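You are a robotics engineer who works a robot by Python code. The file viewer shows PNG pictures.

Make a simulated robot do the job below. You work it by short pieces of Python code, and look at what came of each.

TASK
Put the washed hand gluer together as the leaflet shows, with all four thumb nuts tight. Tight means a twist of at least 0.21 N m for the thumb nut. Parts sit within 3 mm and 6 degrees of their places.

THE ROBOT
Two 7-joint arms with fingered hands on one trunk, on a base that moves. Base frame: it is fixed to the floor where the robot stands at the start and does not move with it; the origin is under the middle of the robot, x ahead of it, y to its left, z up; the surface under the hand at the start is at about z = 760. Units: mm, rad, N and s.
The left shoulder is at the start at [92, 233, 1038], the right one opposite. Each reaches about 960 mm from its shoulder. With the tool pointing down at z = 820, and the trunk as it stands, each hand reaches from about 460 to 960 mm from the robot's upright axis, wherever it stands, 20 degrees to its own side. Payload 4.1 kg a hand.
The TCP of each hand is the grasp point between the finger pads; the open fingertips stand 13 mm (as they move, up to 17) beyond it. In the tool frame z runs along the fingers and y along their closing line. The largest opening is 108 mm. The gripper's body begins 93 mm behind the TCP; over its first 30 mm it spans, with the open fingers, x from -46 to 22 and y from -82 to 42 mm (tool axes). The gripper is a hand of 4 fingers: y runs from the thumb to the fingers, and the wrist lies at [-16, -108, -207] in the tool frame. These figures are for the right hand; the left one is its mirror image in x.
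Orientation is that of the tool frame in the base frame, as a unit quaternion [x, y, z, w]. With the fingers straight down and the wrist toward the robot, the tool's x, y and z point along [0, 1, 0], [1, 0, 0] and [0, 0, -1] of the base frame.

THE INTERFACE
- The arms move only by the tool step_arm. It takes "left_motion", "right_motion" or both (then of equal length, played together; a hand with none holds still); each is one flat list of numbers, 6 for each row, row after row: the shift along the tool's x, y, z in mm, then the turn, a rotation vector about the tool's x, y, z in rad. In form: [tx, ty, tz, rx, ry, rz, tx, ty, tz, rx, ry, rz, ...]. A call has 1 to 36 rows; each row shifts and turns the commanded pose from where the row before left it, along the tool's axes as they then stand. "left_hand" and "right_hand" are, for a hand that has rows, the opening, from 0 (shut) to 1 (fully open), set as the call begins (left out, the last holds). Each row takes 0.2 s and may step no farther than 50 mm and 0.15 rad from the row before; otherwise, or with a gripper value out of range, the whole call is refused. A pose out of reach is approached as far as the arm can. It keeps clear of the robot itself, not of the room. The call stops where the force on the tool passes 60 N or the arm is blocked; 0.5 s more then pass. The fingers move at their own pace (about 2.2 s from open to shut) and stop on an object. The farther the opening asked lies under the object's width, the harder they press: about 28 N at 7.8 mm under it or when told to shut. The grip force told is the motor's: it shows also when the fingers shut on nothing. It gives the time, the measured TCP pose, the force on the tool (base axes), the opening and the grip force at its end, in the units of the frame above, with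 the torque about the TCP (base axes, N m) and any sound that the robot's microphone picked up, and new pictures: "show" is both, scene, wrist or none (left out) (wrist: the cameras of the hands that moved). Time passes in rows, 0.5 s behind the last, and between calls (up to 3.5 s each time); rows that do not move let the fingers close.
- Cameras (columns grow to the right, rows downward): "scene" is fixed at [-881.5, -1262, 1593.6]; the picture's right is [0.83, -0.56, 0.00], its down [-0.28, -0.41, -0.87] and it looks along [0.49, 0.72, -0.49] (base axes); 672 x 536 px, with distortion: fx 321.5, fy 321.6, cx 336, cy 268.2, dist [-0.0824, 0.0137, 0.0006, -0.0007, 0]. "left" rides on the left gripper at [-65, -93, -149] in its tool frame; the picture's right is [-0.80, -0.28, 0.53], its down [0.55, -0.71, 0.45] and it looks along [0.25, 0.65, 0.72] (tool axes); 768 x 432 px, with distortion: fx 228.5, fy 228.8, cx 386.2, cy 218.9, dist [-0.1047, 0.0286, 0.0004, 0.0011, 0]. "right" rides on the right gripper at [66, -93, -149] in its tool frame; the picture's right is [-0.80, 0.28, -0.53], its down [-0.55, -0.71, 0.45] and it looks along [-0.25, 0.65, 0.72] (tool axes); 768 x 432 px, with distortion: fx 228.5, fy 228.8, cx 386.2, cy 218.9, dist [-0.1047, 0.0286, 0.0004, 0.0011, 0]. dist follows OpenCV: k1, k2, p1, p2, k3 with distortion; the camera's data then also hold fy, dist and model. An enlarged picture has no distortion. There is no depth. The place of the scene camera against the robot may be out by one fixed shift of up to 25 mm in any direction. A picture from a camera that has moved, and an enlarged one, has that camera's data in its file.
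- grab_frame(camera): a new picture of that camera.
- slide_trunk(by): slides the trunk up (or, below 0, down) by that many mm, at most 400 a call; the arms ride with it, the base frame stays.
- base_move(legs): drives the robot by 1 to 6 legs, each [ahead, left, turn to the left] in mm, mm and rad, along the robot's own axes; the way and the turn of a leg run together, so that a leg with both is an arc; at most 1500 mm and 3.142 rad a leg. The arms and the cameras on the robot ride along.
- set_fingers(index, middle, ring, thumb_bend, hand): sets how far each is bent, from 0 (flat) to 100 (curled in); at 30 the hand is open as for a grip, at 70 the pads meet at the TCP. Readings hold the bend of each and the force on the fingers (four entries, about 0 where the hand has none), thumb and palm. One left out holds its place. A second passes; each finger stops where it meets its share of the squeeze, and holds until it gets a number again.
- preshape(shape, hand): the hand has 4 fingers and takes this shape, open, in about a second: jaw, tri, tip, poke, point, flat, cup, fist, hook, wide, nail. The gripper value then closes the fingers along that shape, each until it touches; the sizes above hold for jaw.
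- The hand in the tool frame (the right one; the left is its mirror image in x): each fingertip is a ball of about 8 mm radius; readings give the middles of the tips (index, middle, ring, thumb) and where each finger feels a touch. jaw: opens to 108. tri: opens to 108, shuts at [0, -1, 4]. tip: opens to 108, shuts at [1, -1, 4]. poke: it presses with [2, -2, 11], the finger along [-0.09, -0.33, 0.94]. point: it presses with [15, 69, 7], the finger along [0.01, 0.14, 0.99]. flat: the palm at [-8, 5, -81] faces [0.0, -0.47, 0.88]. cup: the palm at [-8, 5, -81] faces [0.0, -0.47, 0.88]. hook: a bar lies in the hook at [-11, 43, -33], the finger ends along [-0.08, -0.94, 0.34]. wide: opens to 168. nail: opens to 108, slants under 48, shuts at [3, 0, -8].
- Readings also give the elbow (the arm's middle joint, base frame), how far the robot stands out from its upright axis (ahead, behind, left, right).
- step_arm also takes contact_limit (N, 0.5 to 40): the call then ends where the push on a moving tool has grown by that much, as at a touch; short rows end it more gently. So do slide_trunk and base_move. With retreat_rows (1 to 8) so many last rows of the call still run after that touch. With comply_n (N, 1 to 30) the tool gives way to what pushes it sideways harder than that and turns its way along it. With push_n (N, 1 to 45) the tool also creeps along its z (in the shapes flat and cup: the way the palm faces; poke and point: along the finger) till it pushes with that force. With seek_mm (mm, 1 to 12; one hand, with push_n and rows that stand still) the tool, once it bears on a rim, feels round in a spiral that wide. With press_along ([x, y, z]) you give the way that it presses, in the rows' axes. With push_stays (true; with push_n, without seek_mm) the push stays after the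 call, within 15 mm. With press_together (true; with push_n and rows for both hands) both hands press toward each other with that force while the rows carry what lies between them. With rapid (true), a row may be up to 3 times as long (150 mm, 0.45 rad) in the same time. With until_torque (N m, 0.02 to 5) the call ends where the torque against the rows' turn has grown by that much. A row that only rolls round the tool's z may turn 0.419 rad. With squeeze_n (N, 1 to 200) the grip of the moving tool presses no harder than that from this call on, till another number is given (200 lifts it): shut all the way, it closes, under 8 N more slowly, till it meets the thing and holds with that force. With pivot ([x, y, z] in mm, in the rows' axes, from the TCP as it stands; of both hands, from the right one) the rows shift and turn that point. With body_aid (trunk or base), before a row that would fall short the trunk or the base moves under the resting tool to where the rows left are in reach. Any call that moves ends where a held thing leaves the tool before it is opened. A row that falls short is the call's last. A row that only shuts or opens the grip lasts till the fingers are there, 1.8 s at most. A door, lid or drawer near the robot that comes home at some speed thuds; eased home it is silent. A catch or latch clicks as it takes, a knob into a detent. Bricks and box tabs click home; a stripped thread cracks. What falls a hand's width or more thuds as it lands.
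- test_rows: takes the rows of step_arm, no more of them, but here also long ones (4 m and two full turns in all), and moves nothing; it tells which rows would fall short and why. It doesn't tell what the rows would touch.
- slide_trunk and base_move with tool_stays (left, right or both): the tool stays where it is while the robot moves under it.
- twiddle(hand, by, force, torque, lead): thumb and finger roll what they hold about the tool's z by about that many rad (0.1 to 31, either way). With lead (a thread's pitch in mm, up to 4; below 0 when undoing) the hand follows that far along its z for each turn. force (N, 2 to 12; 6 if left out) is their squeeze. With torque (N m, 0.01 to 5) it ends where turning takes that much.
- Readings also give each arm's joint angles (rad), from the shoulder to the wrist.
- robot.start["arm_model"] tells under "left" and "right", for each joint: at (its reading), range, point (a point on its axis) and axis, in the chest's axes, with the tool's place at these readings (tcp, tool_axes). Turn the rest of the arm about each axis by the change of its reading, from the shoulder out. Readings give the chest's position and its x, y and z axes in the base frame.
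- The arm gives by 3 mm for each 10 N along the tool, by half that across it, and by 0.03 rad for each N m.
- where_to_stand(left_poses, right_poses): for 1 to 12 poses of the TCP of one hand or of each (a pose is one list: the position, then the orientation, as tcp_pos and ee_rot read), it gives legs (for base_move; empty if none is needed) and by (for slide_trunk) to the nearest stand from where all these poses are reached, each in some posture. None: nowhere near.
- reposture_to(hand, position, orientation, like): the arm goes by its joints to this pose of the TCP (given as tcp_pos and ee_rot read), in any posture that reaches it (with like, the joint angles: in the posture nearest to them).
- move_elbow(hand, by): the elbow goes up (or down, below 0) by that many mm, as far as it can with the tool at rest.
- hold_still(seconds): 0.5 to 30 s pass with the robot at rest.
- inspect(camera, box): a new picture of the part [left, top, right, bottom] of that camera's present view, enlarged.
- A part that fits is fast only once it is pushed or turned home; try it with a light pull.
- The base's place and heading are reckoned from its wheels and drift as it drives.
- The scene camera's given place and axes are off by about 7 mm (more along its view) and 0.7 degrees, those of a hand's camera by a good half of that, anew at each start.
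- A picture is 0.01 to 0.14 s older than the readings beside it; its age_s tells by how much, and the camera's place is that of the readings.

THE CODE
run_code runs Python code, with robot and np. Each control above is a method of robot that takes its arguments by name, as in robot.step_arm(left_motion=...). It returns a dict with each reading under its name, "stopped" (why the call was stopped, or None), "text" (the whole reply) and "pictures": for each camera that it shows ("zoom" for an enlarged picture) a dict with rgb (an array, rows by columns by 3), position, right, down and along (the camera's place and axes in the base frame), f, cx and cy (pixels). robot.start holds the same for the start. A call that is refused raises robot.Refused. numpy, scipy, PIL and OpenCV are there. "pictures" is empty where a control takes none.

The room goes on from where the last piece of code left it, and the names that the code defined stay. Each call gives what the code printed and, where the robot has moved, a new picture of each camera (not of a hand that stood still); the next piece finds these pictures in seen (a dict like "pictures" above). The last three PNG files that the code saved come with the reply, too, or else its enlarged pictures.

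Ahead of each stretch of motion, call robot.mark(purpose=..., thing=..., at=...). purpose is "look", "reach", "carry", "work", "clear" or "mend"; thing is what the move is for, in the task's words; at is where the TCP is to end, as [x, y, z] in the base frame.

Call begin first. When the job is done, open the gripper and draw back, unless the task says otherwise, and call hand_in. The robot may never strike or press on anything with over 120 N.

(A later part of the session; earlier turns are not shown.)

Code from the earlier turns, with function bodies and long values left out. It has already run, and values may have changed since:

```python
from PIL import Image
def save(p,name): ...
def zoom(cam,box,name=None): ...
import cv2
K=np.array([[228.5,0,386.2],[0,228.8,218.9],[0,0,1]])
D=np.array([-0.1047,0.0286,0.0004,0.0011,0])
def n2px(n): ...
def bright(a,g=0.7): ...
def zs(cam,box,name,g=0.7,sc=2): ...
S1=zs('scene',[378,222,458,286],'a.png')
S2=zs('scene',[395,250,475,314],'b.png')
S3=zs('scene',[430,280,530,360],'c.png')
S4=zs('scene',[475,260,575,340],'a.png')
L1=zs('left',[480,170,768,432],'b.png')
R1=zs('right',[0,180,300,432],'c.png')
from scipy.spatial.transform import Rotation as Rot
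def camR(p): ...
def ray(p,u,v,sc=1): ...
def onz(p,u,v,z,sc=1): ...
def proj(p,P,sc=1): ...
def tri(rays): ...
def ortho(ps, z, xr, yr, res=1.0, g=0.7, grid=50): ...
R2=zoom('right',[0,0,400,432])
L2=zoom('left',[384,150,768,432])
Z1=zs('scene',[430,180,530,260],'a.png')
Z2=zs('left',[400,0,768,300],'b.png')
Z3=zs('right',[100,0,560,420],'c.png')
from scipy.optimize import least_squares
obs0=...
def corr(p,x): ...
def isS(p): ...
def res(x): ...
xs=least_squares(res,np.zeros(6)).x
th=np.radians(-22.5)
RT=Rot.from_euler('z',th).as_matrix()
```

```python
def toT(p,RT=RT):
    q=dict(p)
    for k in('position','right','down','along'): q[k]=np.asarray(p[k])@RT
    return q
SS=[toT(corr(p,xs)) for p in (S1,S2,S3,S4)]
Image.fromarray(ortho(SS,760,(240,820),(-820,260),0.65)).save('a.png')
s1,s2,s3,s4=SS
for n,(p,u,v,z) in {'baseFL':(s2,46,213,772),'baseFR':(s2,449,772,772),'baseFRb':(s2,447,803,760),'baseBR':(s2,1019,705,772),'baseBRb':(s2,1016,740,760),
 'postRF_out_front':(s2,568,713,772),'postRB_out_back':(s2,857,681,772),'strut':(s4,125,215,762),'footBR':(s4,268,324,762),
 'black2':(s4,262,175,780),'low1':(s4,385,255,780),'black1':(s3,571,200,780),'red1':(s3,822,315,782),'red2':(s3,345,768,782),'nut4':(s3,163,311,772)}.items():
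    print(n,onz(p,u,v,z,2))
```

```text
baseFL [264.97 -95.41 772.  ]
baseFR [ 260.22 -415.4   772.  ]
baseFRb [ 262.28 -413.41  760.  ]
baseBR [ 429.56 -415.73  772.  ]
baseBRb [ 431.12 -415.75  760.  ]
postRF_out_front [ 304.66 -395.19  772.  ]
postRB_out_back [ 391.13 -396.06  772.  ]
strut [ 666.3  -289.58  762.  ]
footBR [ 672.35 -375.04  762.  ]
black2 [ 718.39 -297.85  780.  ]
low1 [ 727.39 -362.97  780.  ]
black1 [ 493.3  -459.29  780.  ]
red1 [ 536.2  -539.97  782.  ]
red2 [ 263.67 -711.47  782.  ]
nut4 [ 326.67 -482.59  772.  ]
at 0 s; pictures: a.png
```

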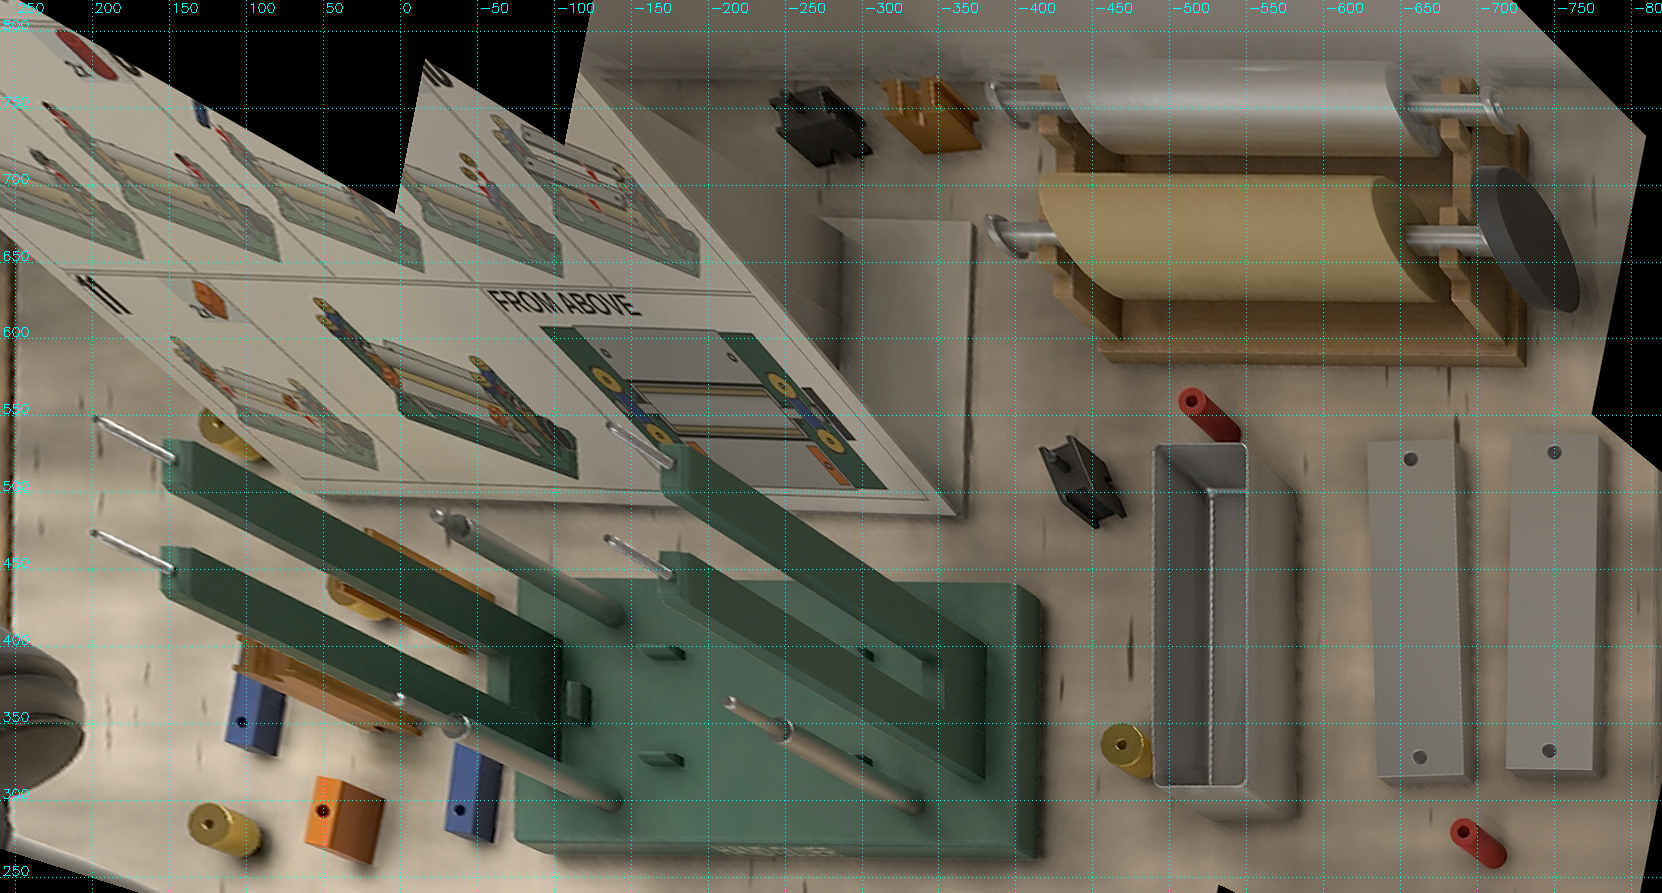

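```python
AM=robot.start['arm_model']
R0=np.array([[0,1,0],[1,0,0],[0,0,-1.]]).T
def RZ(a): return Rot.from_euler('z',a,degrees=True).as_matrix()
def ori(psi,beta=0,gamma=0):
    return RZ(psi)@R0@Rot.from_euler('y',beta,degrees=True).as_matrix()@Rot.from_euler('x',gamma,degrees=True).as_matrix()
def fk(h,q,chest=None,CA=np.eye(3)):
    m=AM[h]; R=np.eye(3); t=np.zeros(3); pts=[]
    for i in range(7):
        a=np.array(m['axis'][i]); a=a/np.linalg.norm(a); p=np.array(m['point'][i])
        pts.append(R@p+t)
        Ri=Rot.from_rotvec(a*(q[i]-m['at'][i])).as_matrix()
        t=R@(p-Ri@p)+t; R=R@Ri
    P=R@np.array(m['tcp'])+t; Rt=R@np.array(m['tool_axes']).T
    c=np.zeros(3) if chest is None else np.asarray(chest)
    return CA@P+c,CA@Rt,np.array(pts)@CA.T+c
def ik(h,P,R,chest,q0=None,w=3.0):
    m=AM[h]; rg=np.array(m['range']); mid=rg.mean(1); hw=(rg[:,1]-rg[:,0])/2
    q0=np.clip(mid if q0 is None else np.array(q0),rg[:,0]+.02,rg[:,1]-.02)
    def f(q):
        p,r,_=fk(h,q,chest)
        return np.r_[p-P,200*Rot.from_matrix(r@R.T).as_rotvec(),w*((q-mid)/hw)**2]
    s=least_squares(f,q0,bounds=(rg[:,0],rg[:,1]))
    return s.x,np.linalg.norm(s.fun[:6]),np.min(hw-abs(s.x-mid))
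poses={'right':{'trough':((400,-550,778),90,0),'troughP':((347,-255,790),0,0),'low1':((727,-363,772),5,30),'lowP+':((347,-387,810),90,30),'lowP-':((347,-387,810),-90,30),'lowP0':((347,-387,830),90,0),
 'roll':((630,-595,800),0,0),'roll2':((715,-595,800),0,0),'black2':((718,-298,772),15,45),'black1':((493,-459,772),110,0),'red2':((264,-711,772),0,0),'tab':((415,-755,765),90,0),'tabP':((290,-255,840),0,0),'nutP':((318,-387,910),0,0),'nutPhi':((318,-387,980),0,0),'leftframe':((347,-120,910),90,0)},
 'left':{'low2':((735,-30,772),0,-45),'lowP':((347,-120,810),-90,-30),'lowP+':((347,-120,810),90,-30),'mid':((410,-45,790),-90,0),'midR':((347,-387,900),-90,0),'nut':((275,100,768),0,0),'nut3':((535,98,768),0,0),'guide':((285,25,768),-90,0),'guideP':((290,-354,850),-90,0),'nutP':((318,-120,910),0,0)}}
for stand in [(-120,-260),(-170,-260),(-220,-260)]:
  print('stand',stand)
  for h in poses:
    out=[]
    for n,(P,psi,b) in poses[h].items():
        Pb=np.array(P,float)-[stand[0],stand[1],0]; R=ori(psi,b)
        t=robot.where_to_stand(**{h+'_poses':[list(Pb)+list(Rot.from_matrix(R).as_quat())]})
        q,e,mg=ik(h,Pb,R,[2.8,-1.2,1018.5],AM[h]['at'])
        out.append(f"{n}:{'ok' if t.get('legs')==[] and not t.get('by') else (t.get('legs'),t.get('by'))} e{e:.0f} m{mg:.2f}")
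    print(h,out)
print(t.keys(),t['text'])
```

```text
stand (-120, -260)
right ['trough:ok e0 m0.46', 'troughP:ok e0 m0.04', 'low1:([[0.0, 0.0, 0.524]], 0.0) e0 m1.00', 'lowP+:ok e0 m0.54', 'lowP-:ok e114 m0.00', 'lowP0:ok e0 m0.15', 'roll:ok e0 m0.82', 'roll2:([[0.0, 0.0, 0.524]], 0.0) e0 m0.95', 'black2:([[0.0, 0.0, 0.524]], -100.0) e0 m0.83', 'black1:ok e0 m0.63', 'red2:ok e0 m0.07', 'tab:([[0.0, -75.0, 0.0]], 0.0) e0 m0.54', 'tabP:ok e25 m0.00', 'nutP:ok e27 m0.00', 'nutPhi:ok e11 m0.00', 'leftframe:([], 100.0) e0 m0.44']
left ['low2:([[0.0, 75.0, 0.0], [0.0, 0.0, -0.524]], 0.0) e0 m1.00', 'lowP:ok e0 m0.55', 'lowP+:ok e111 m0.00', 'mid:ok e0 m0.41', 'midR:ok e0 m0.41', 'nut:ok e26 m0.00', 'nut3:ok e0 m0.50', 'guide:ok e0 m0.10', 'guideP:ok e0 m0.17', 'nutP:ok e54 m0.00']
stand (-170, -260)
right ['trough:ok e0 m0.64', 'troughP:ok e0 m0.18', 'low1:([[0.0, 0.0, 1.047]], 0.0) e0 m0.70', 'lowP+:ok e0 m0.61', 'lowP-:ok e94 m0.00', 'lowP0:ok e0 m0.32', 'roll:([[0.0, 0.0, 0.262]], 0.0) e0 m0.95', 'roll2:([[0.0, -150.0, 0.0], [0.0, 0.0, 0.524]], 0.0) e0 m0.88', 'black2:([[0.0, -75.0, 0.0], [0.0, 0.0, 1.047]], -100.0) e12 m0.33', 'black1:([[0.0, 0.0, 0.262]], 0.0) e0 m0.55', 'red2:ok e0 m0.10', 'tab:([[0.0, -150.0, 0.0]], 0.0) e0 m0.49', 'tabP:ok e0 m0.00', 'nutP:ok e2 m0.00', 'nutPhi:ok e0 m0.00', 'leftframe:([], 100.0) e0 m0.59']
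left ['low2:([[75.0, 300.0, 0.0], [0.0, 0.0, -0.262]], -100.0) e4 m0.34', 'lowP:ok e0 m0.60', 'lowP+:ok e91 m0.00', 'mid:ok e0 m0.59', 'midR:ok e0 m0.57', 'nut:ok e22 m0.00', 'nut3:ok e0 m0.68', 'guide:ok e0 m0.25', 'guideP:ok e0 m0.32', 'nutP:ok e20 m0.00']
stand (-220, -260)
right ['trough:ok e0 m0.72', 'troughP:ok e0 m0.32', 'low1:([[0.0, -75.0, 0.0], [0.0, 0.0, 1.047]], 0.0) e26 m0.33', 'lowP+:([[0.0, 0.0, 0.262]], 0.0) e0 m0.52', 'lowP-:([[0.0, -75.0, 0.0]], 0.0) e75 m0.00', 'lowP0:ok e0 m0.50', 'roll:([[0.0, 0.0, 0.524]], 0.0) e0 m0.96', 'roll2:([[75.0, -150.0, 0.0], [0.0, 0.0, 0.524]], 200.0) e12 m0.34', 'black2:([[0.0, -75.0, 0.0], [0.0, 0.0, 1.047]], -100.0) e46 m0.33', 'black1:([[0.0, 0.0, 0.524]], 0.0) e0 m0.44', 'red2:ok e0 m0.17', 'tab:([[75.0, -150.0, 0.0]], 100.0) e0 m0.41', 'tabP:ok e0 m0.13', 'nutP:ok e13 m0.00', 'nutPhi:ok e3 m0.00', 'leftframe:([], 100.0) e0 m0.77']
left ['low2:([[300.0, 450.0, 0.0]], 0.0) e38 m0.33', 'lowP:([[0.0, 0.0, -0.262]], 0.0) e0 m0.51', 'lowP+:([], -100.0) e72 m0.00', 'mid:ok e0 m0.77', 'midR:ok e0 m0.75', 'nut:ok e0 m0.04', 'nut3:ok e0 m0.87', 'guide:ok e0 m0.40', 'guideP:ok e0 m0.47', 'nutP:ok e0 m0.04']
dict_keys(['stopped', 'text', 'legs', 'by', 'pictures']) legs: []
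by: 0.0
at 0 s; pictures: scene
```

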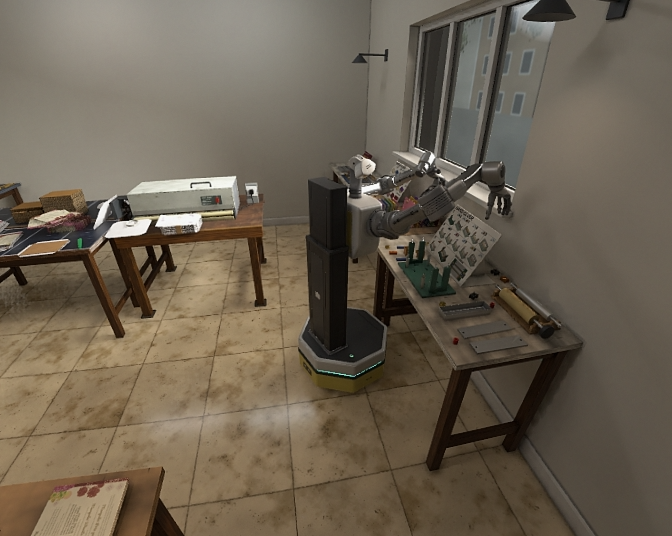

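```python
import time
rng=np.random.default_rng(0)
def ikm(h,P,R,chest,n=6):
    rg=np.array(AM[h]['range']); outs=[]
    seeds=[[0.9,0.8,-0.5,1.6,0.5,-1,0.5],[0.6,1.2,0.0,1.6,1.5,-1,0.3],[0.5,0.6,0.5,1.6,0,-1,0],[1.2,1.2,-1.0,1.6,1.5,-1,0.3],[0.6,1.2,0.0,1.6,-1.5,1,-2.5]]
    for q0 in seeds[:n]:
        q,e,mg=ik(h,P,R,chest,q0); outs.append((e>1.5,-mg if e<=1.5 else e,q,e,mg))
    outs.sort(key=lambda t:t[:2]); return outs[0][2:]
t0=time.time()
stand=(-130,-280)
for dz in (0,120):
  for h in poses:
    for n,(P,psi,b) in poses[h].items():
        Pb=np.array(P,float)-[stand[0],stand[1],0]; R=ori(psi,b); ch=[2.8,-1.2,1018.5+dz]
        q,e,mg=ikm(h,Pb,R,ch,4)
        el=fk(h,q,ch)[2][3]+[stand[0],stand[1],0]
        print(dz,h,n,f'e{e:.0f} m{mg:.2f}',q,'elbow',el.round())
print(time.time()-t0)
```

```text
0 right trough e0 m0.47 [ 0.83  1.31 -0.76  2.05  1.94 -1.15 -0.78] elbow [ 134. -855.  993.]
0 right troughP e0 m0.11 [ 1.64  0.61 -1.68  2.41  0.86 -1.59  2.23] elbow [ 335. -587. 1089.]
0 right low1 e0 m0.95 [ 1.15  0.54 -0.88  1.11  1.17 -0.86  0.76] elbow [ 312. -621.  924.]
0 right lowP+ e0 m0.58 [ 1.09  0.97 -0.92  1.93  2.15 -1.31 -0.3 ] elbow [ 248. -761.  972.]
0 right lowP- e20 m0.00 [ 0.24 -0.4  -0.58  2.08 -1.29 -2.01  1.56] elbow [  38. -349.  688.]
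0 right lowP0 e0 m0.18 [ 1.12  1.15 -0.97  2.33  1.71 -1.02 -0.2 ] elbow [ 212. -803. 1016.]
0 right roll e0 m0.84 [ 1.13  1.08 -1.12  1.67  0.97 -1.08  0.95] elbow [ 228. -787.  999.]
0 right roll2 e0 m0.95 [ 1.19  0.86 -1.05  1.24  1.03 -1.06  0.69] elbow [ 282. -718.  981.]
0 right black2 e0 m0.77 [ 1.16  0.37 -0.63  0.85  1.47 -0.91  0.34] elbow [ 321. -562.  911.]
0 right black1 e0 m0.63 [ 1.14  0.94 -0.96  1.6   2.   -1.37 -1.1 ] elbow [ 261. -747.  981.]
0 right red2 e0 m0.03 [ 0.16  2.16 -1.    2.49  0.01 -0.42  1.91] elbow [ -54. -850. 1214.]
0 right tab e0 m0.57 [ 0.66  1.4  -0.58  1.58  2.12 -1.44 -1.31] elbow [  89. -875.  997.]
0 right tabP e9 m0.00 [ 1.43  0.49 -1.29  2.51  1.01 -2.01  2.17] elbow [ 340. -568. 1011.]
0 right nutP e41 m0.00 [ 1.29  0.84 -0.84  2.51  1.3  -2.01  1.75] elbow [ 294. -704. 1017.]
0 right nutPhi e26 m0.00 [ 1.44  0.9  -0.74  2.51  1.49 -2.01  1.79] elbow [ 288. -709. 1080.]
0 right leftframe e0 m0.51 [ 1.59  0.55 -1.16  2.01  1.56 -1.01  0.25] elbow [ 339. -569. 1079.]
0 left low2 e0 m0.88 [ 1.    0.62 -0.41  0.91  1.41 -0.97  0.33] elbow [284. 111. 895.]
0 left lowP e0 m0.59 [ 1.06  1.07 -0.9   1.92  2.21 -1.36 -0.4 ] elbow [223. 231. 982.]
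0 left lowP+ e6 m0.00 [ 0.28 -0.4  -0.43  2.15 -1.28 -2.01  1.42] elbow [  54. -208.  691.]
0 left mid e0 m0.46 [ 0.93  1.26 -0.83  2.05  1.91 -1.13 -0.68] elbow [161. 282. 995.]
0 left midR e0 m0.40 [ 1.52  0.67 -1.14  2.11  1.57 -1.02  0.22] elbow [ 329.   61. 1068.]
0 left nut e0 m0.00 [-0.42  2.26 -0.41  2.51 -0.08 -0.54  2.18] elbow [  11.  270. 1232.]
0 left nut3 e0 m0.55 [ 0.85  1.32 -0.98  1.96  0.89 -1.03  1.  ] elbow [136. 295. 989.]
0 left guide e0 m0.17 [ 0.36  1.52 -0.39  2.35  1.96 -1.08 -0.78] elbow [  25.  335. 1006.]
0 left guideP e0 m0.17 [ 1.42  0.74 -1.22  2.35  1.36 -0.98  0.38] elbow [ 318.   97. 1036.]
0 left nutP e50 m0.00 [ 1.14  0.94 -0.65  2.51  1.33 -2.01  1.58] elbow [259. 193. 988.]
120 right trough e0 m0.56 [ 0.66  1.18 -0.82  1.96  1.75 -1.06 -0.88] elbow [ 131. -842. 1043.]
120 right troughP e0 m0.19 [ 1.01  0.47 -1.49  2.23  0.38 -1.81  1.85] elbow [ 283. -607.  967.]
120 right low1 e0 m0.80 [ 1.05  0.4  -0.86  0.87  1.17 -0.7   0.57] elbow [ 302. -581.  991.]
120 right lowP+ e0 m0.67 [ 0.93  0.87 -1.    1.85  1.98 -1.25 -0.43] elbow [ 236. -748. 1024.]
120 right lowP- e0 m0.08 [ 0.05 -0.31 -0.62  1.94 -1.14 -1.92  1.86] elbow [ -16. -383.  783.]
120 right lowP0 e0 m0.24 [ 0.89  1.04 -1.05  2.27  1.43 -0.96 -0.27] elbow [ 199. -797. 1050.]
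120 right roll e0 m0.96 [ 0.88  0.93 -1.01  1.55  0.75 -1.    0.91] elbow [ 218. -769. 1024.]
120 right roll2 e0 m1.06 [ 1.01  0.71 -0.94  1.1   0.85 -0.94  0.64] elbow [ 274. -691. 1020.]
120 right black2 e7 m0.34 [ 1.18  0.19 -0.5   0.37  1.57 -0.82 -0.12] elbow [ 321. -495. 1023.]
120 right black1 e0 m0.70 [ 0.98  0.82 -0.97  1.5   1.85 -1.3  -1.22] elbow [ 253. -730. 1029.]
120 right red2 e0 m0.17 [-0.04  1.76 -0.92  2.34 -0.07 -0.61  1.74] elbow [ -45. -899. 1189.]
120 right tab e0 m0.65 [ 0.53  1.24 -0.59  1.48  1.97 -1.36 -1.43] elbow [  96. -860. 1047.]
120 right tabP e0 m0.05 [ 1.44  0.48 -1.76  2.46  0.66 -1.77  2.34] elbow [ 339. -567. 1116.]
120 right nutP e37 m0.00 [ 0.88  0.7  -0.99  2.51  0.67 -2.01  1.56] elbow [ 246. -701.  976.]
120 right nutPhi e45 m0.00 [ 1.15  0.79 -0.91  2.51  1.1  -2.01  1.71] elbow [ 287. -702. 1081.]
120 right leftframe e0 m0.50 [ 1.39  0.49 -1.3   2.01  1.29 -0.94  0.26] elbow [ 338. -571. 1112.]
120 left low2 e2 m0.35 [ 1.08  0.45 -0.33  0.38  1.54 -0.88 -0.15] elbow [ 309.   47. 1019.]
120 left lowP e0 m0.67 [ 0.9   0.97 -0.97  1.84  2.04 -1.3  -0.53] elbow [ 216.  218. 1035.]
120 left lowP+ e0 m0.12 [ 0.04 -0.26 -0.54  2.04 -1.1  -1.88  1.77] elbow [ -20. -154.  774.]
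120 left mid e0 m0.54 [ 0.74  1.14 -0.88  1.98  1.72 -1.05 -0.78] elbow [ 155.  270. 1043.]
120 left midR e0 m0.41 [ 1.31  0.6  -1.27  2.11  1.29 -0.95  0.21] elbow [ 325.   63. 1098.]
120 left nut e0 m0.08 [ 0.05  1.6  -0.93  2.44  0.06 -0.85  1.56] elbow [ -34.  343. 1125.]
120 left nut3 e0 m0.70 [ 0.62  1.13 -0.91  1.82  0.66 -0.95  0.97] elbow [ 128.  276. 1016.]
120 left guide e0 m0.26 [ 0.33  1.39 -0.67  2.25  1.71 -0.94 -0.87] elbow [  33.  327. 1069.]
120 left guideP e0 m0.23 [ 1.17  0.66 -1.35  2.29  1.05 -0.96  0.33] elbow [ 303.   97. 1051.]
120 left nutP e47 m0.00 [ 0.67  0.72 -0.73  2.51  0.65 -2.01  1.3 ] elbow [194. 169. 931.]
39.27886366844177
at 0 s; pictures: none, as the robot has not moved
```

```python
d=(RT@np.array([-140,-275,0.]))[:2]-np.array([-0.6,-0.1]); a=np.radians(-23.0)
c,s=np.cos(-a/2),np.sin(-a/2); v=np.array([[c,-s],[s,c]])@d/(np.sin(a/2)/(a/2))
print(d,v)
robot.mark(purpose='reach',thing='hand gluer (stand square in front of it)',at=[float(x) for x in (np.r_[d,0]+RZ(-23)@np.array([443.2,-522.6,1102.4]))])
r=robot.base_move(legs=[[float(v[0]),float(v[1]),float(a)]])
print(r['text'])
```

```text
[-233.98 -200.39] [-190.61 -244.66]
t: 9.6
left_tcp_pos: [344.2, -479.5, 1030.5]
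left_ee_rot: [0.832, 0.554, 0.0, -0.001]
left_wrist_force: [1.0, -0.8, 0.3]
left_moment: [0.0, 0.02, -0.02]
left_width: 105.8
left_finger_force: 0.1
left_shape: jaw
left_bend: [31.0, 30.0, 30.0, 31.0]
left_finger forces: [1.0, 0.0, 0.1, 0.0, 0.1, 0.0]
left_fingertips: [[-9.2, 60.2, 3.8], [9.2, 62.6, 4.2], [28.0, 60.9, -0.3], [7.6, -61.5, 1.6]]
left_touch: [[-9.0, 46.3, -11.6], -, -, -]
left_joint angles: [1.496, 0.426, -0.754, 1.785, 0.923, -2.016, 1.309]
left_elbow: [297.5, -146.9, 1039.2]
right_tcp_pos: [-29.8, -854.1, 1102.3]
right_ee_rot: [0.832, 0.555, 0.0, -0.002]
right_wrist_force: [0.4, -0.1, -0.5]
right_moment: [0.02, 0.02, 0.02]
right_width: 107.8
right_finger_force: 0.1
right_shape: jaw
right_bend: [30.0, 30.0, 30.0, 30.0]
right_finger forces: [0.0, 0.1, 0.0, 0.0, 0.0, 0.0]
right_fingertips: [[8.8, 60.9, 3.9], [-10.1, 62.2, 4.2], [-27.2, 61.8, 0.1], [-6.3, -61.4, 2.9]]
right_joint angles: [0.86, 2.292, -0.524, 2.046, 2.089, -1.072, 0.328]
right_elbow: [-454.8, -703.2, 1237.1]
trunk travel left (down, up): [-525.0, 415.0]
robot x, y, heading: [-240.7, -202.0, -0.395]
stands out: [726.0, 289.0, 328.0, 626.0]
chest position: [-236.5, -204.2, 1018.1]
chest axes: [[0.9224, -0.3862, -0.0036], [0.3862, 0.9224, 0.0018], [0.0026, -0.003, 1.0]]
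at 10 s; pictures: scene, right, left
```

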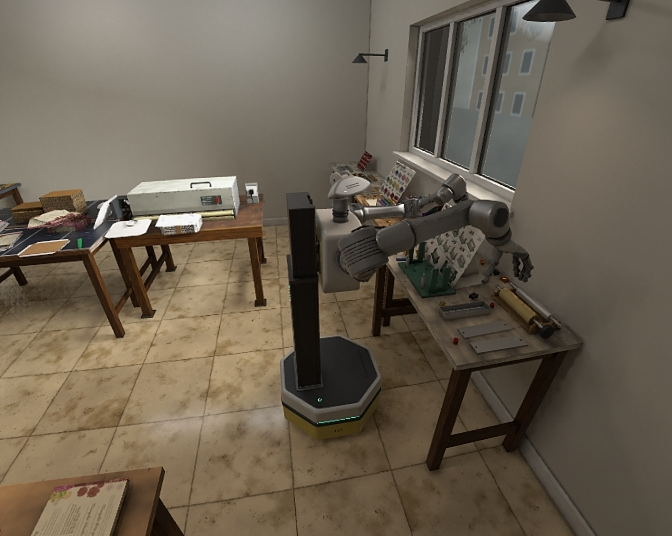

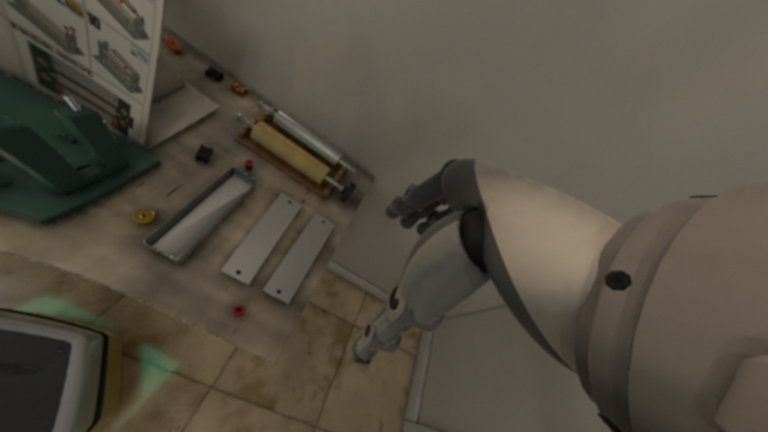

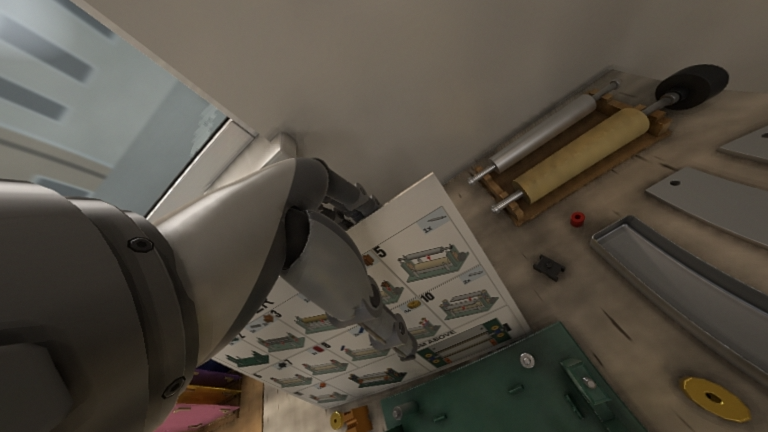

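```python
A1=zs('scene',[400,190,540,310],'a.png')
A2=zs('right',[0,0,280,190],'b.png')
A3=zs('left',[280,150,640,432],'c.png')
```

```text
at 10 s; pictures: a.png, b.png, c.png
```

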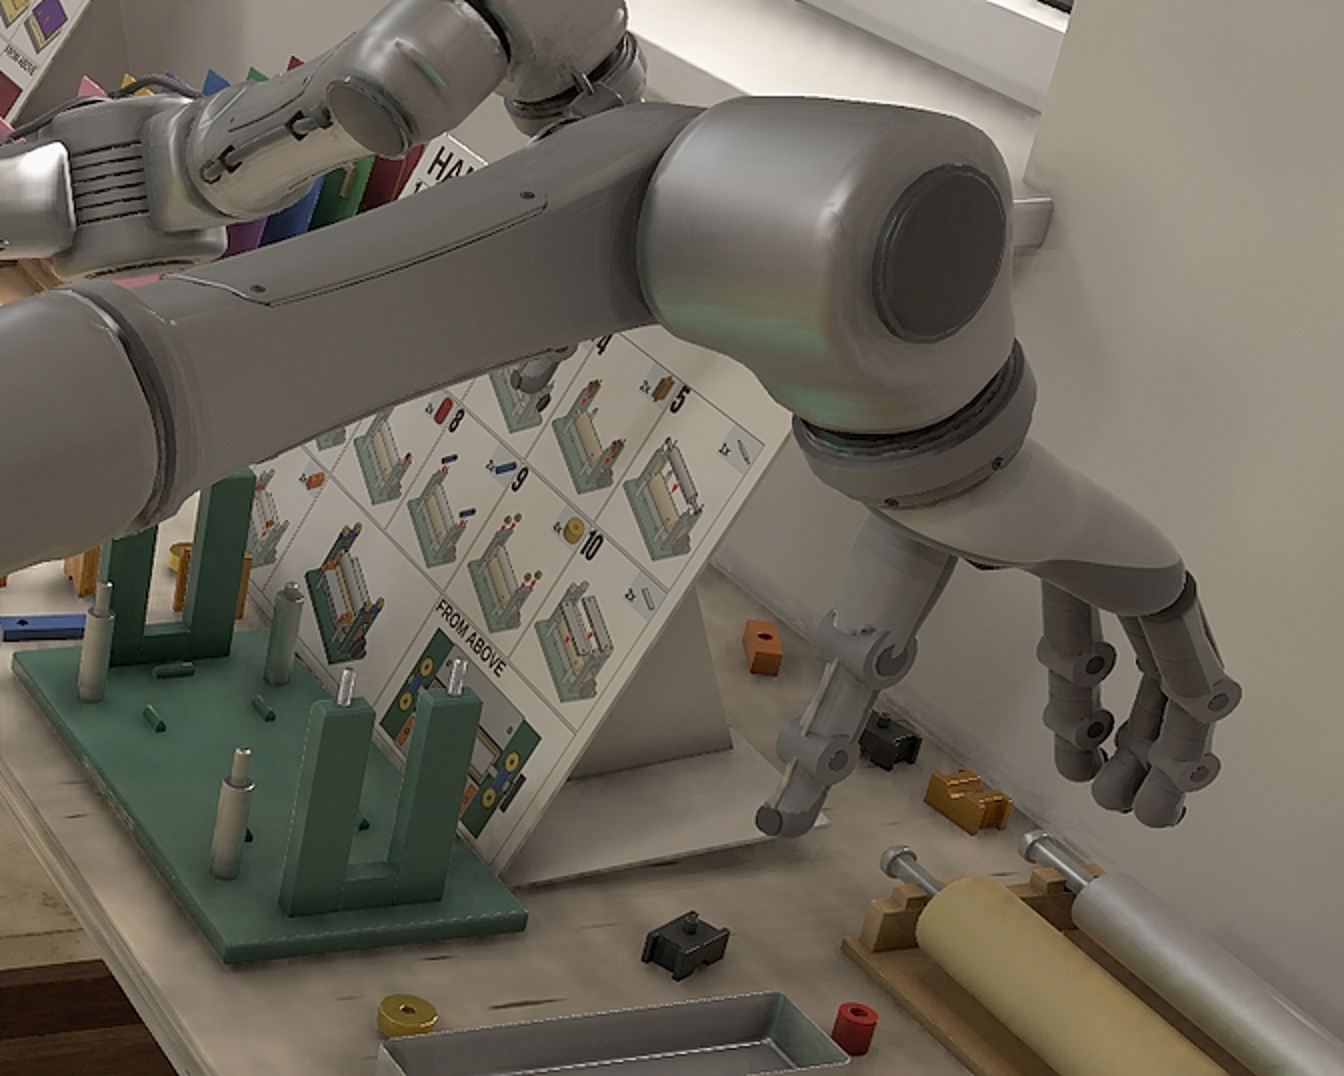

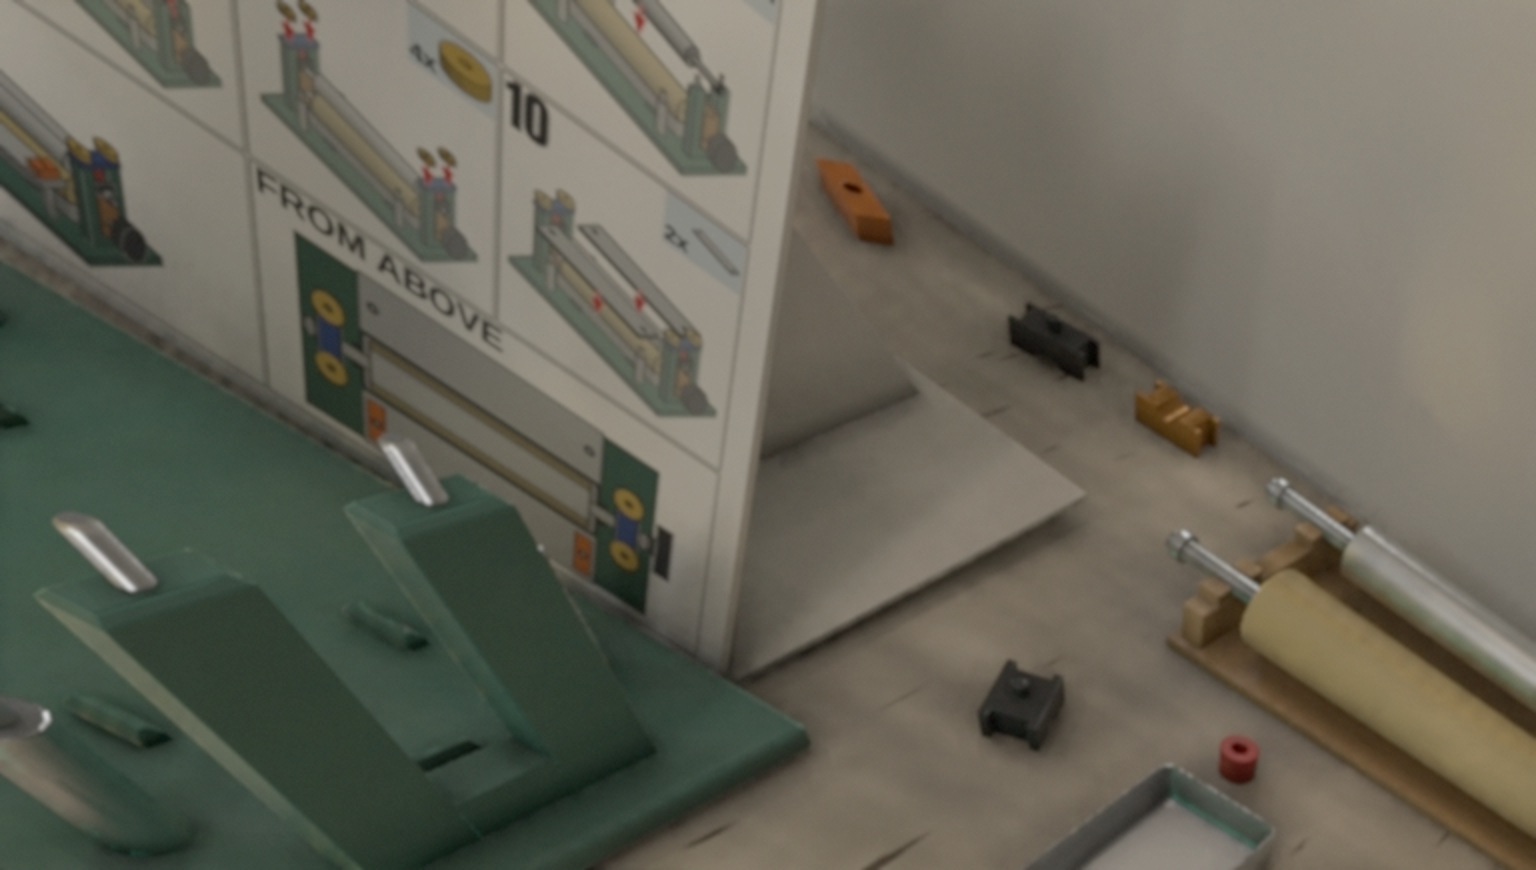

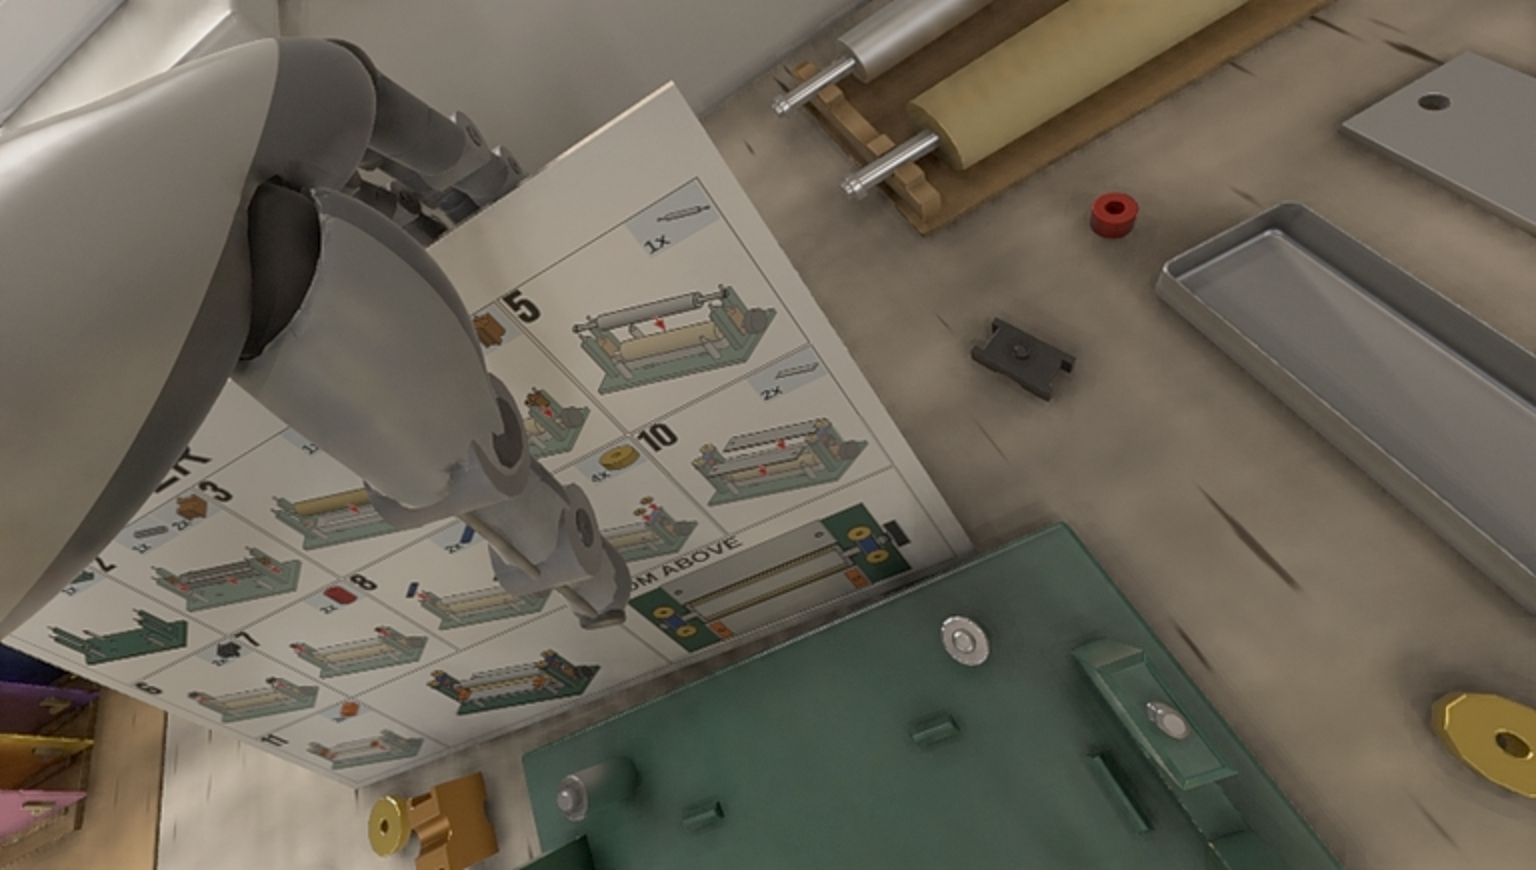

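```python
a1=toT(corr(A1,xs)); a2=toT(A2); a3=toT(A3)
print('TR',tri([ray(a3,672,82,2),ray(a1,798,425,2)]))
print('BR',tri([ray(a2,730,678,2),ray(a1,503,884,2)]),onz(a2,730,678,761,2))
print('footBR',tri([ray(a2,1084,494,2),ray(a1,828,822,2)]))
print('strut',tri([ray(a2,917,393,2),ray(a1,733,748,2)]))
print('BL',onz(a3,355,788,761,2))
print('guide hole',tri([ray(a2,853,187,2),ray(a1,765,636,2)]))
print('red1',tri([ray(a2,1239,746,2),ray(a1,856,1010,2),ray(a3,1115,208,2)]))
print('baseBR',tri([ray(a2,807,730,2),ray(a1,526,911,2),ray(a3,1062,523,2)]))
print('baseBL',onz(a3,523,752,772,2))
print('nut4',tri([ray(a1,408,1009,2),ray(a3,1513,745,2)]))
print('black2 pin',tri([ray(a1,886,715,2),ray(a2,1054,322,2)]))
print('TCP L',np.array(r['left_tcp_pos'])@RT,'R',np.array(r['right_tcp_pos'])@RT, 'base',np.array([-240.7,-202,0])@RT)
```

```text
TR (array([ 548.32, -380.87, 1030.3 ]), [6.01, 6.01])
BR (array([ 433.11, -383.63,  768.63]), [0.71, 0.71]) [ 436.16 -377.59  761.  ]
footBR (array([ 617.07, -390.86,  789.67]), [0.31, 0.31])
strut (array([ 611.15, -309.67,  789.34]), [1.08, 1.08])
BL [453.61  44.74 761.  ]
guide hole (array([ 722.68, -175.  ,  777.78]), [0.45, 0.45])
red1 (array([ 541.35, -533.8 ,  777.05]), [1.37, 1.4, 1.77])
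baseBR (array([ 430.24, -415.78,  770.47]), [2.31, 2.17, 1.69])
baseBL [ 434.31 -100.11  772.  ]
nut4 (array([ 328.54, -482.8 ,  771.42]), [1.49, 1.49])
black2 pin (array([ 717.89, -294.38,  789.56]), [1.75, 1.75])
TCP L [ 501.5  -311.28 1030.5 ] R [ 299.32 -800.49 1102.3 ] base [-145.08 -278.74    0.  ]
at 10 s; pictures: none, as the robot has not moved
```

```python
CAMK={'left':(K,D,768,432),'right':(K,D,768,432),'scene':(np.array([[321.5,0,336],[0,321.6,268.2],[0,0,1]]),np.array([-0.0824,0.0137,0.0006,-0.0007,0]),672,536)}
CAL={'left':np.zeros(6),'right':np.zeros(6),'scene':np.zeros(6)}   # corrections in each camera's own frame
def applycal(p,x=None):
    x=CAL[p['cam']] if x is None else x
    R=p['R0']@Rot.from_rotvec(x[3:]).as_matrix(); q=dict(p)
    q['position']=p['P0']+p['R0']@x[:3]; q['right'],q['down'],q['along']=R.T
    return q
def wrap(p,cam):
    q=toT(p); q['cam']=cam; q['R0']=camR(q); q['P0']=q['position'].copy(); return q
def zoomT(cam,box): return wrap(zoom(cam,[int(round(b)) for b in box]),cam)
# scene correction from before, expressed in the camera frame
_s=wrap(S1,'scene'); _c=toT(corr(S1,xs)); CAL['scene']=np.r_[_s['R0'].T@(_c['position']-_s['P0']),Rot.from_matrix(_s['R0'].T@camR(_c)).as_rotvec()]
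def campose(cam):
    return wrap(robot.grab_frame(camera=cam)['pictures'][cam],cam)
def rawpx(cp,P):
    c=(np.atleast_2d(P)-cp['position'])@camR(cp); Kc,Dc,_,_=CAMK[cp['cam']]
    return cv2.projectPoints(c,np.zeros(3),np.zeros(3),Kc,Dc)[0].reshape(-1,2),c[:,2]
def look(cam,P,half=None,cp=None):
    """enlarged picture round 3D point P; half = half width in mm (default: six times)"""
    cp=applycal(cp or campose(cam)); (uv,),(z,)=rawpx(cp,P); Kc,_,w,h=CAMK[cam]
    if z<10 or not(-5<uv[0]<w+5 and -5<uv[1]<h+5): return None
    bw=w/12 if half is None else max(w/14,half/z*Kc[0,0]); bh=bw*h/w
    b=[max(0,uv[0]-bw),max(0,uv[1]-bh),min(w,uv[0]+bw),min(h,uv[1]+bh)]
    return zoomT(cam,b)
SHEET={}
def sheet(items,name='a.png',size=300,cols=5,g=0.65):
    """items: (label,picture,P,half_mm); patches centred on the predicted point, ticks each 50 px"""
    tiles=[]
    for lab,p,P,half in items:
        q=applycal(p); uv=proj(q,P); z=(np.asarray(P)-q['position'])@q['along']; s=size/2/(half*q['f']/z)
        M=np.array([[s,0,size/2-s*uv[0]],[0,s,size/2-s*uv[1]]])
        t=bright(cv2.warpAffine(p['rgb'],M,(size,size),flags=cv2.INTER_CUBIC),g).copy()
        c=size//2
        for d0 in(-1,1):
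            cv2.line(t,(c+d0*4,c),(c+d0*10,c),(0,255,255),1); cv2.line(t,(c,c+d0*4),(c,c+d0*10),(0,255,255),1)
        cv2.putText(t,lab,(3,14),0,0.5,(255,255,0),1); cv2.rectangle(t,(0,0),(size-1,size-1),(0,0,0),1)
        k=len(tiles); SHEET[lab]=(p,uv,s,np.array([(k%cols)*size+c,(k//cols)*size+c])); tiles.append(t)
    while len(tiles)%cols: tiles.append(np.zeros_like(tiles[0]))
    Image.fromarray(np.vstack([np.hstack(tiles[i:i+cols]) for i in range(0,len(tiles),cols)])).save(name)
OBS=[]
def click(lab,x,y,pt=None,w=1.0):
    p,uv,s,c=SHEET[lab]; u=uv+(np.array([x,y])-c)/s
    OBS.append((pt or lab.split(':')[0],{k:v for k,v in p.items() if k!='rgb'},u,w)); return u
G0=np.array([347.3,-256.6,0]); GY=-0.9
def G(x,y,z): return G0+RZ(GY)@np.array([x,y,z],float)
PTS={'sFL':G(-30,134,916),'sBL':G(30,134,916),'sFR':G(-30,-134,916),'sBR':G(30,-134,916),'pFL':G(-58.6,95,852),'pFR':G(-58.6,-95,852),'pBL':G(58.6,95,838),'pBR':G(58.6,-95,838),
 'cBR':G(84.5,-159,772),'cFR':G(-84.5,-159,772),'cBL':G(84.5,159,772),'nut4':np.array([328,-483,772.]),'red1':np.array([539,-536,780.]),'red2':np.array([264,-711,782.]),'gd2':np.array([722,-175,776.]),'bk1':np.array([493,-459,788.]),'bk2':np.array([718,-295,788.]),
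 't1f':np.array([322,-668,765.]),'t1b':np.array([516,-662,765.]),'t2f':np.array([327,-752,765.]),'t2b':np.array([520,-755,765.]),'nut2':np.array([430,10,772.])}
def shots(cam,names,half=15,tag=''):
    cp=campose(cam); out=[]
    for n in names:
        p=look(cam,PTS[n],cp=cp)
        if p is not None: out.append((n+':'+cam[0]+tag,p,PTS[n],half))
    return out
it=shots('left',['sBR','sFR','sBL','pBL','pBR','cBR','cBL','nut4','red1','bk1','t1b','t2b','nut2']); sheet(it,'a.png')
it=shots('right',['sBR','sFR','pFR','cBR','cFR','nut4','red1','red2','gd2','bk1','bk2','t1f','t1b','t2f','t2b']); sheet(it,'b.png')
it=shots('scene',['sBR','sFR','pFL','pFR','pBL','cBR','cFR','nut4','red1','red2','gd2','bk1','bk2','t1f','t1b','t2f','t2b'],half=20)
it+=[(n+':s',wrap(S1,'scene'),PTS[n],20) for n in('sFL','sBL')]; sheet(it,'c.png')
```

```text
at 10 s; pictures: a.png, b.png, c.png
```

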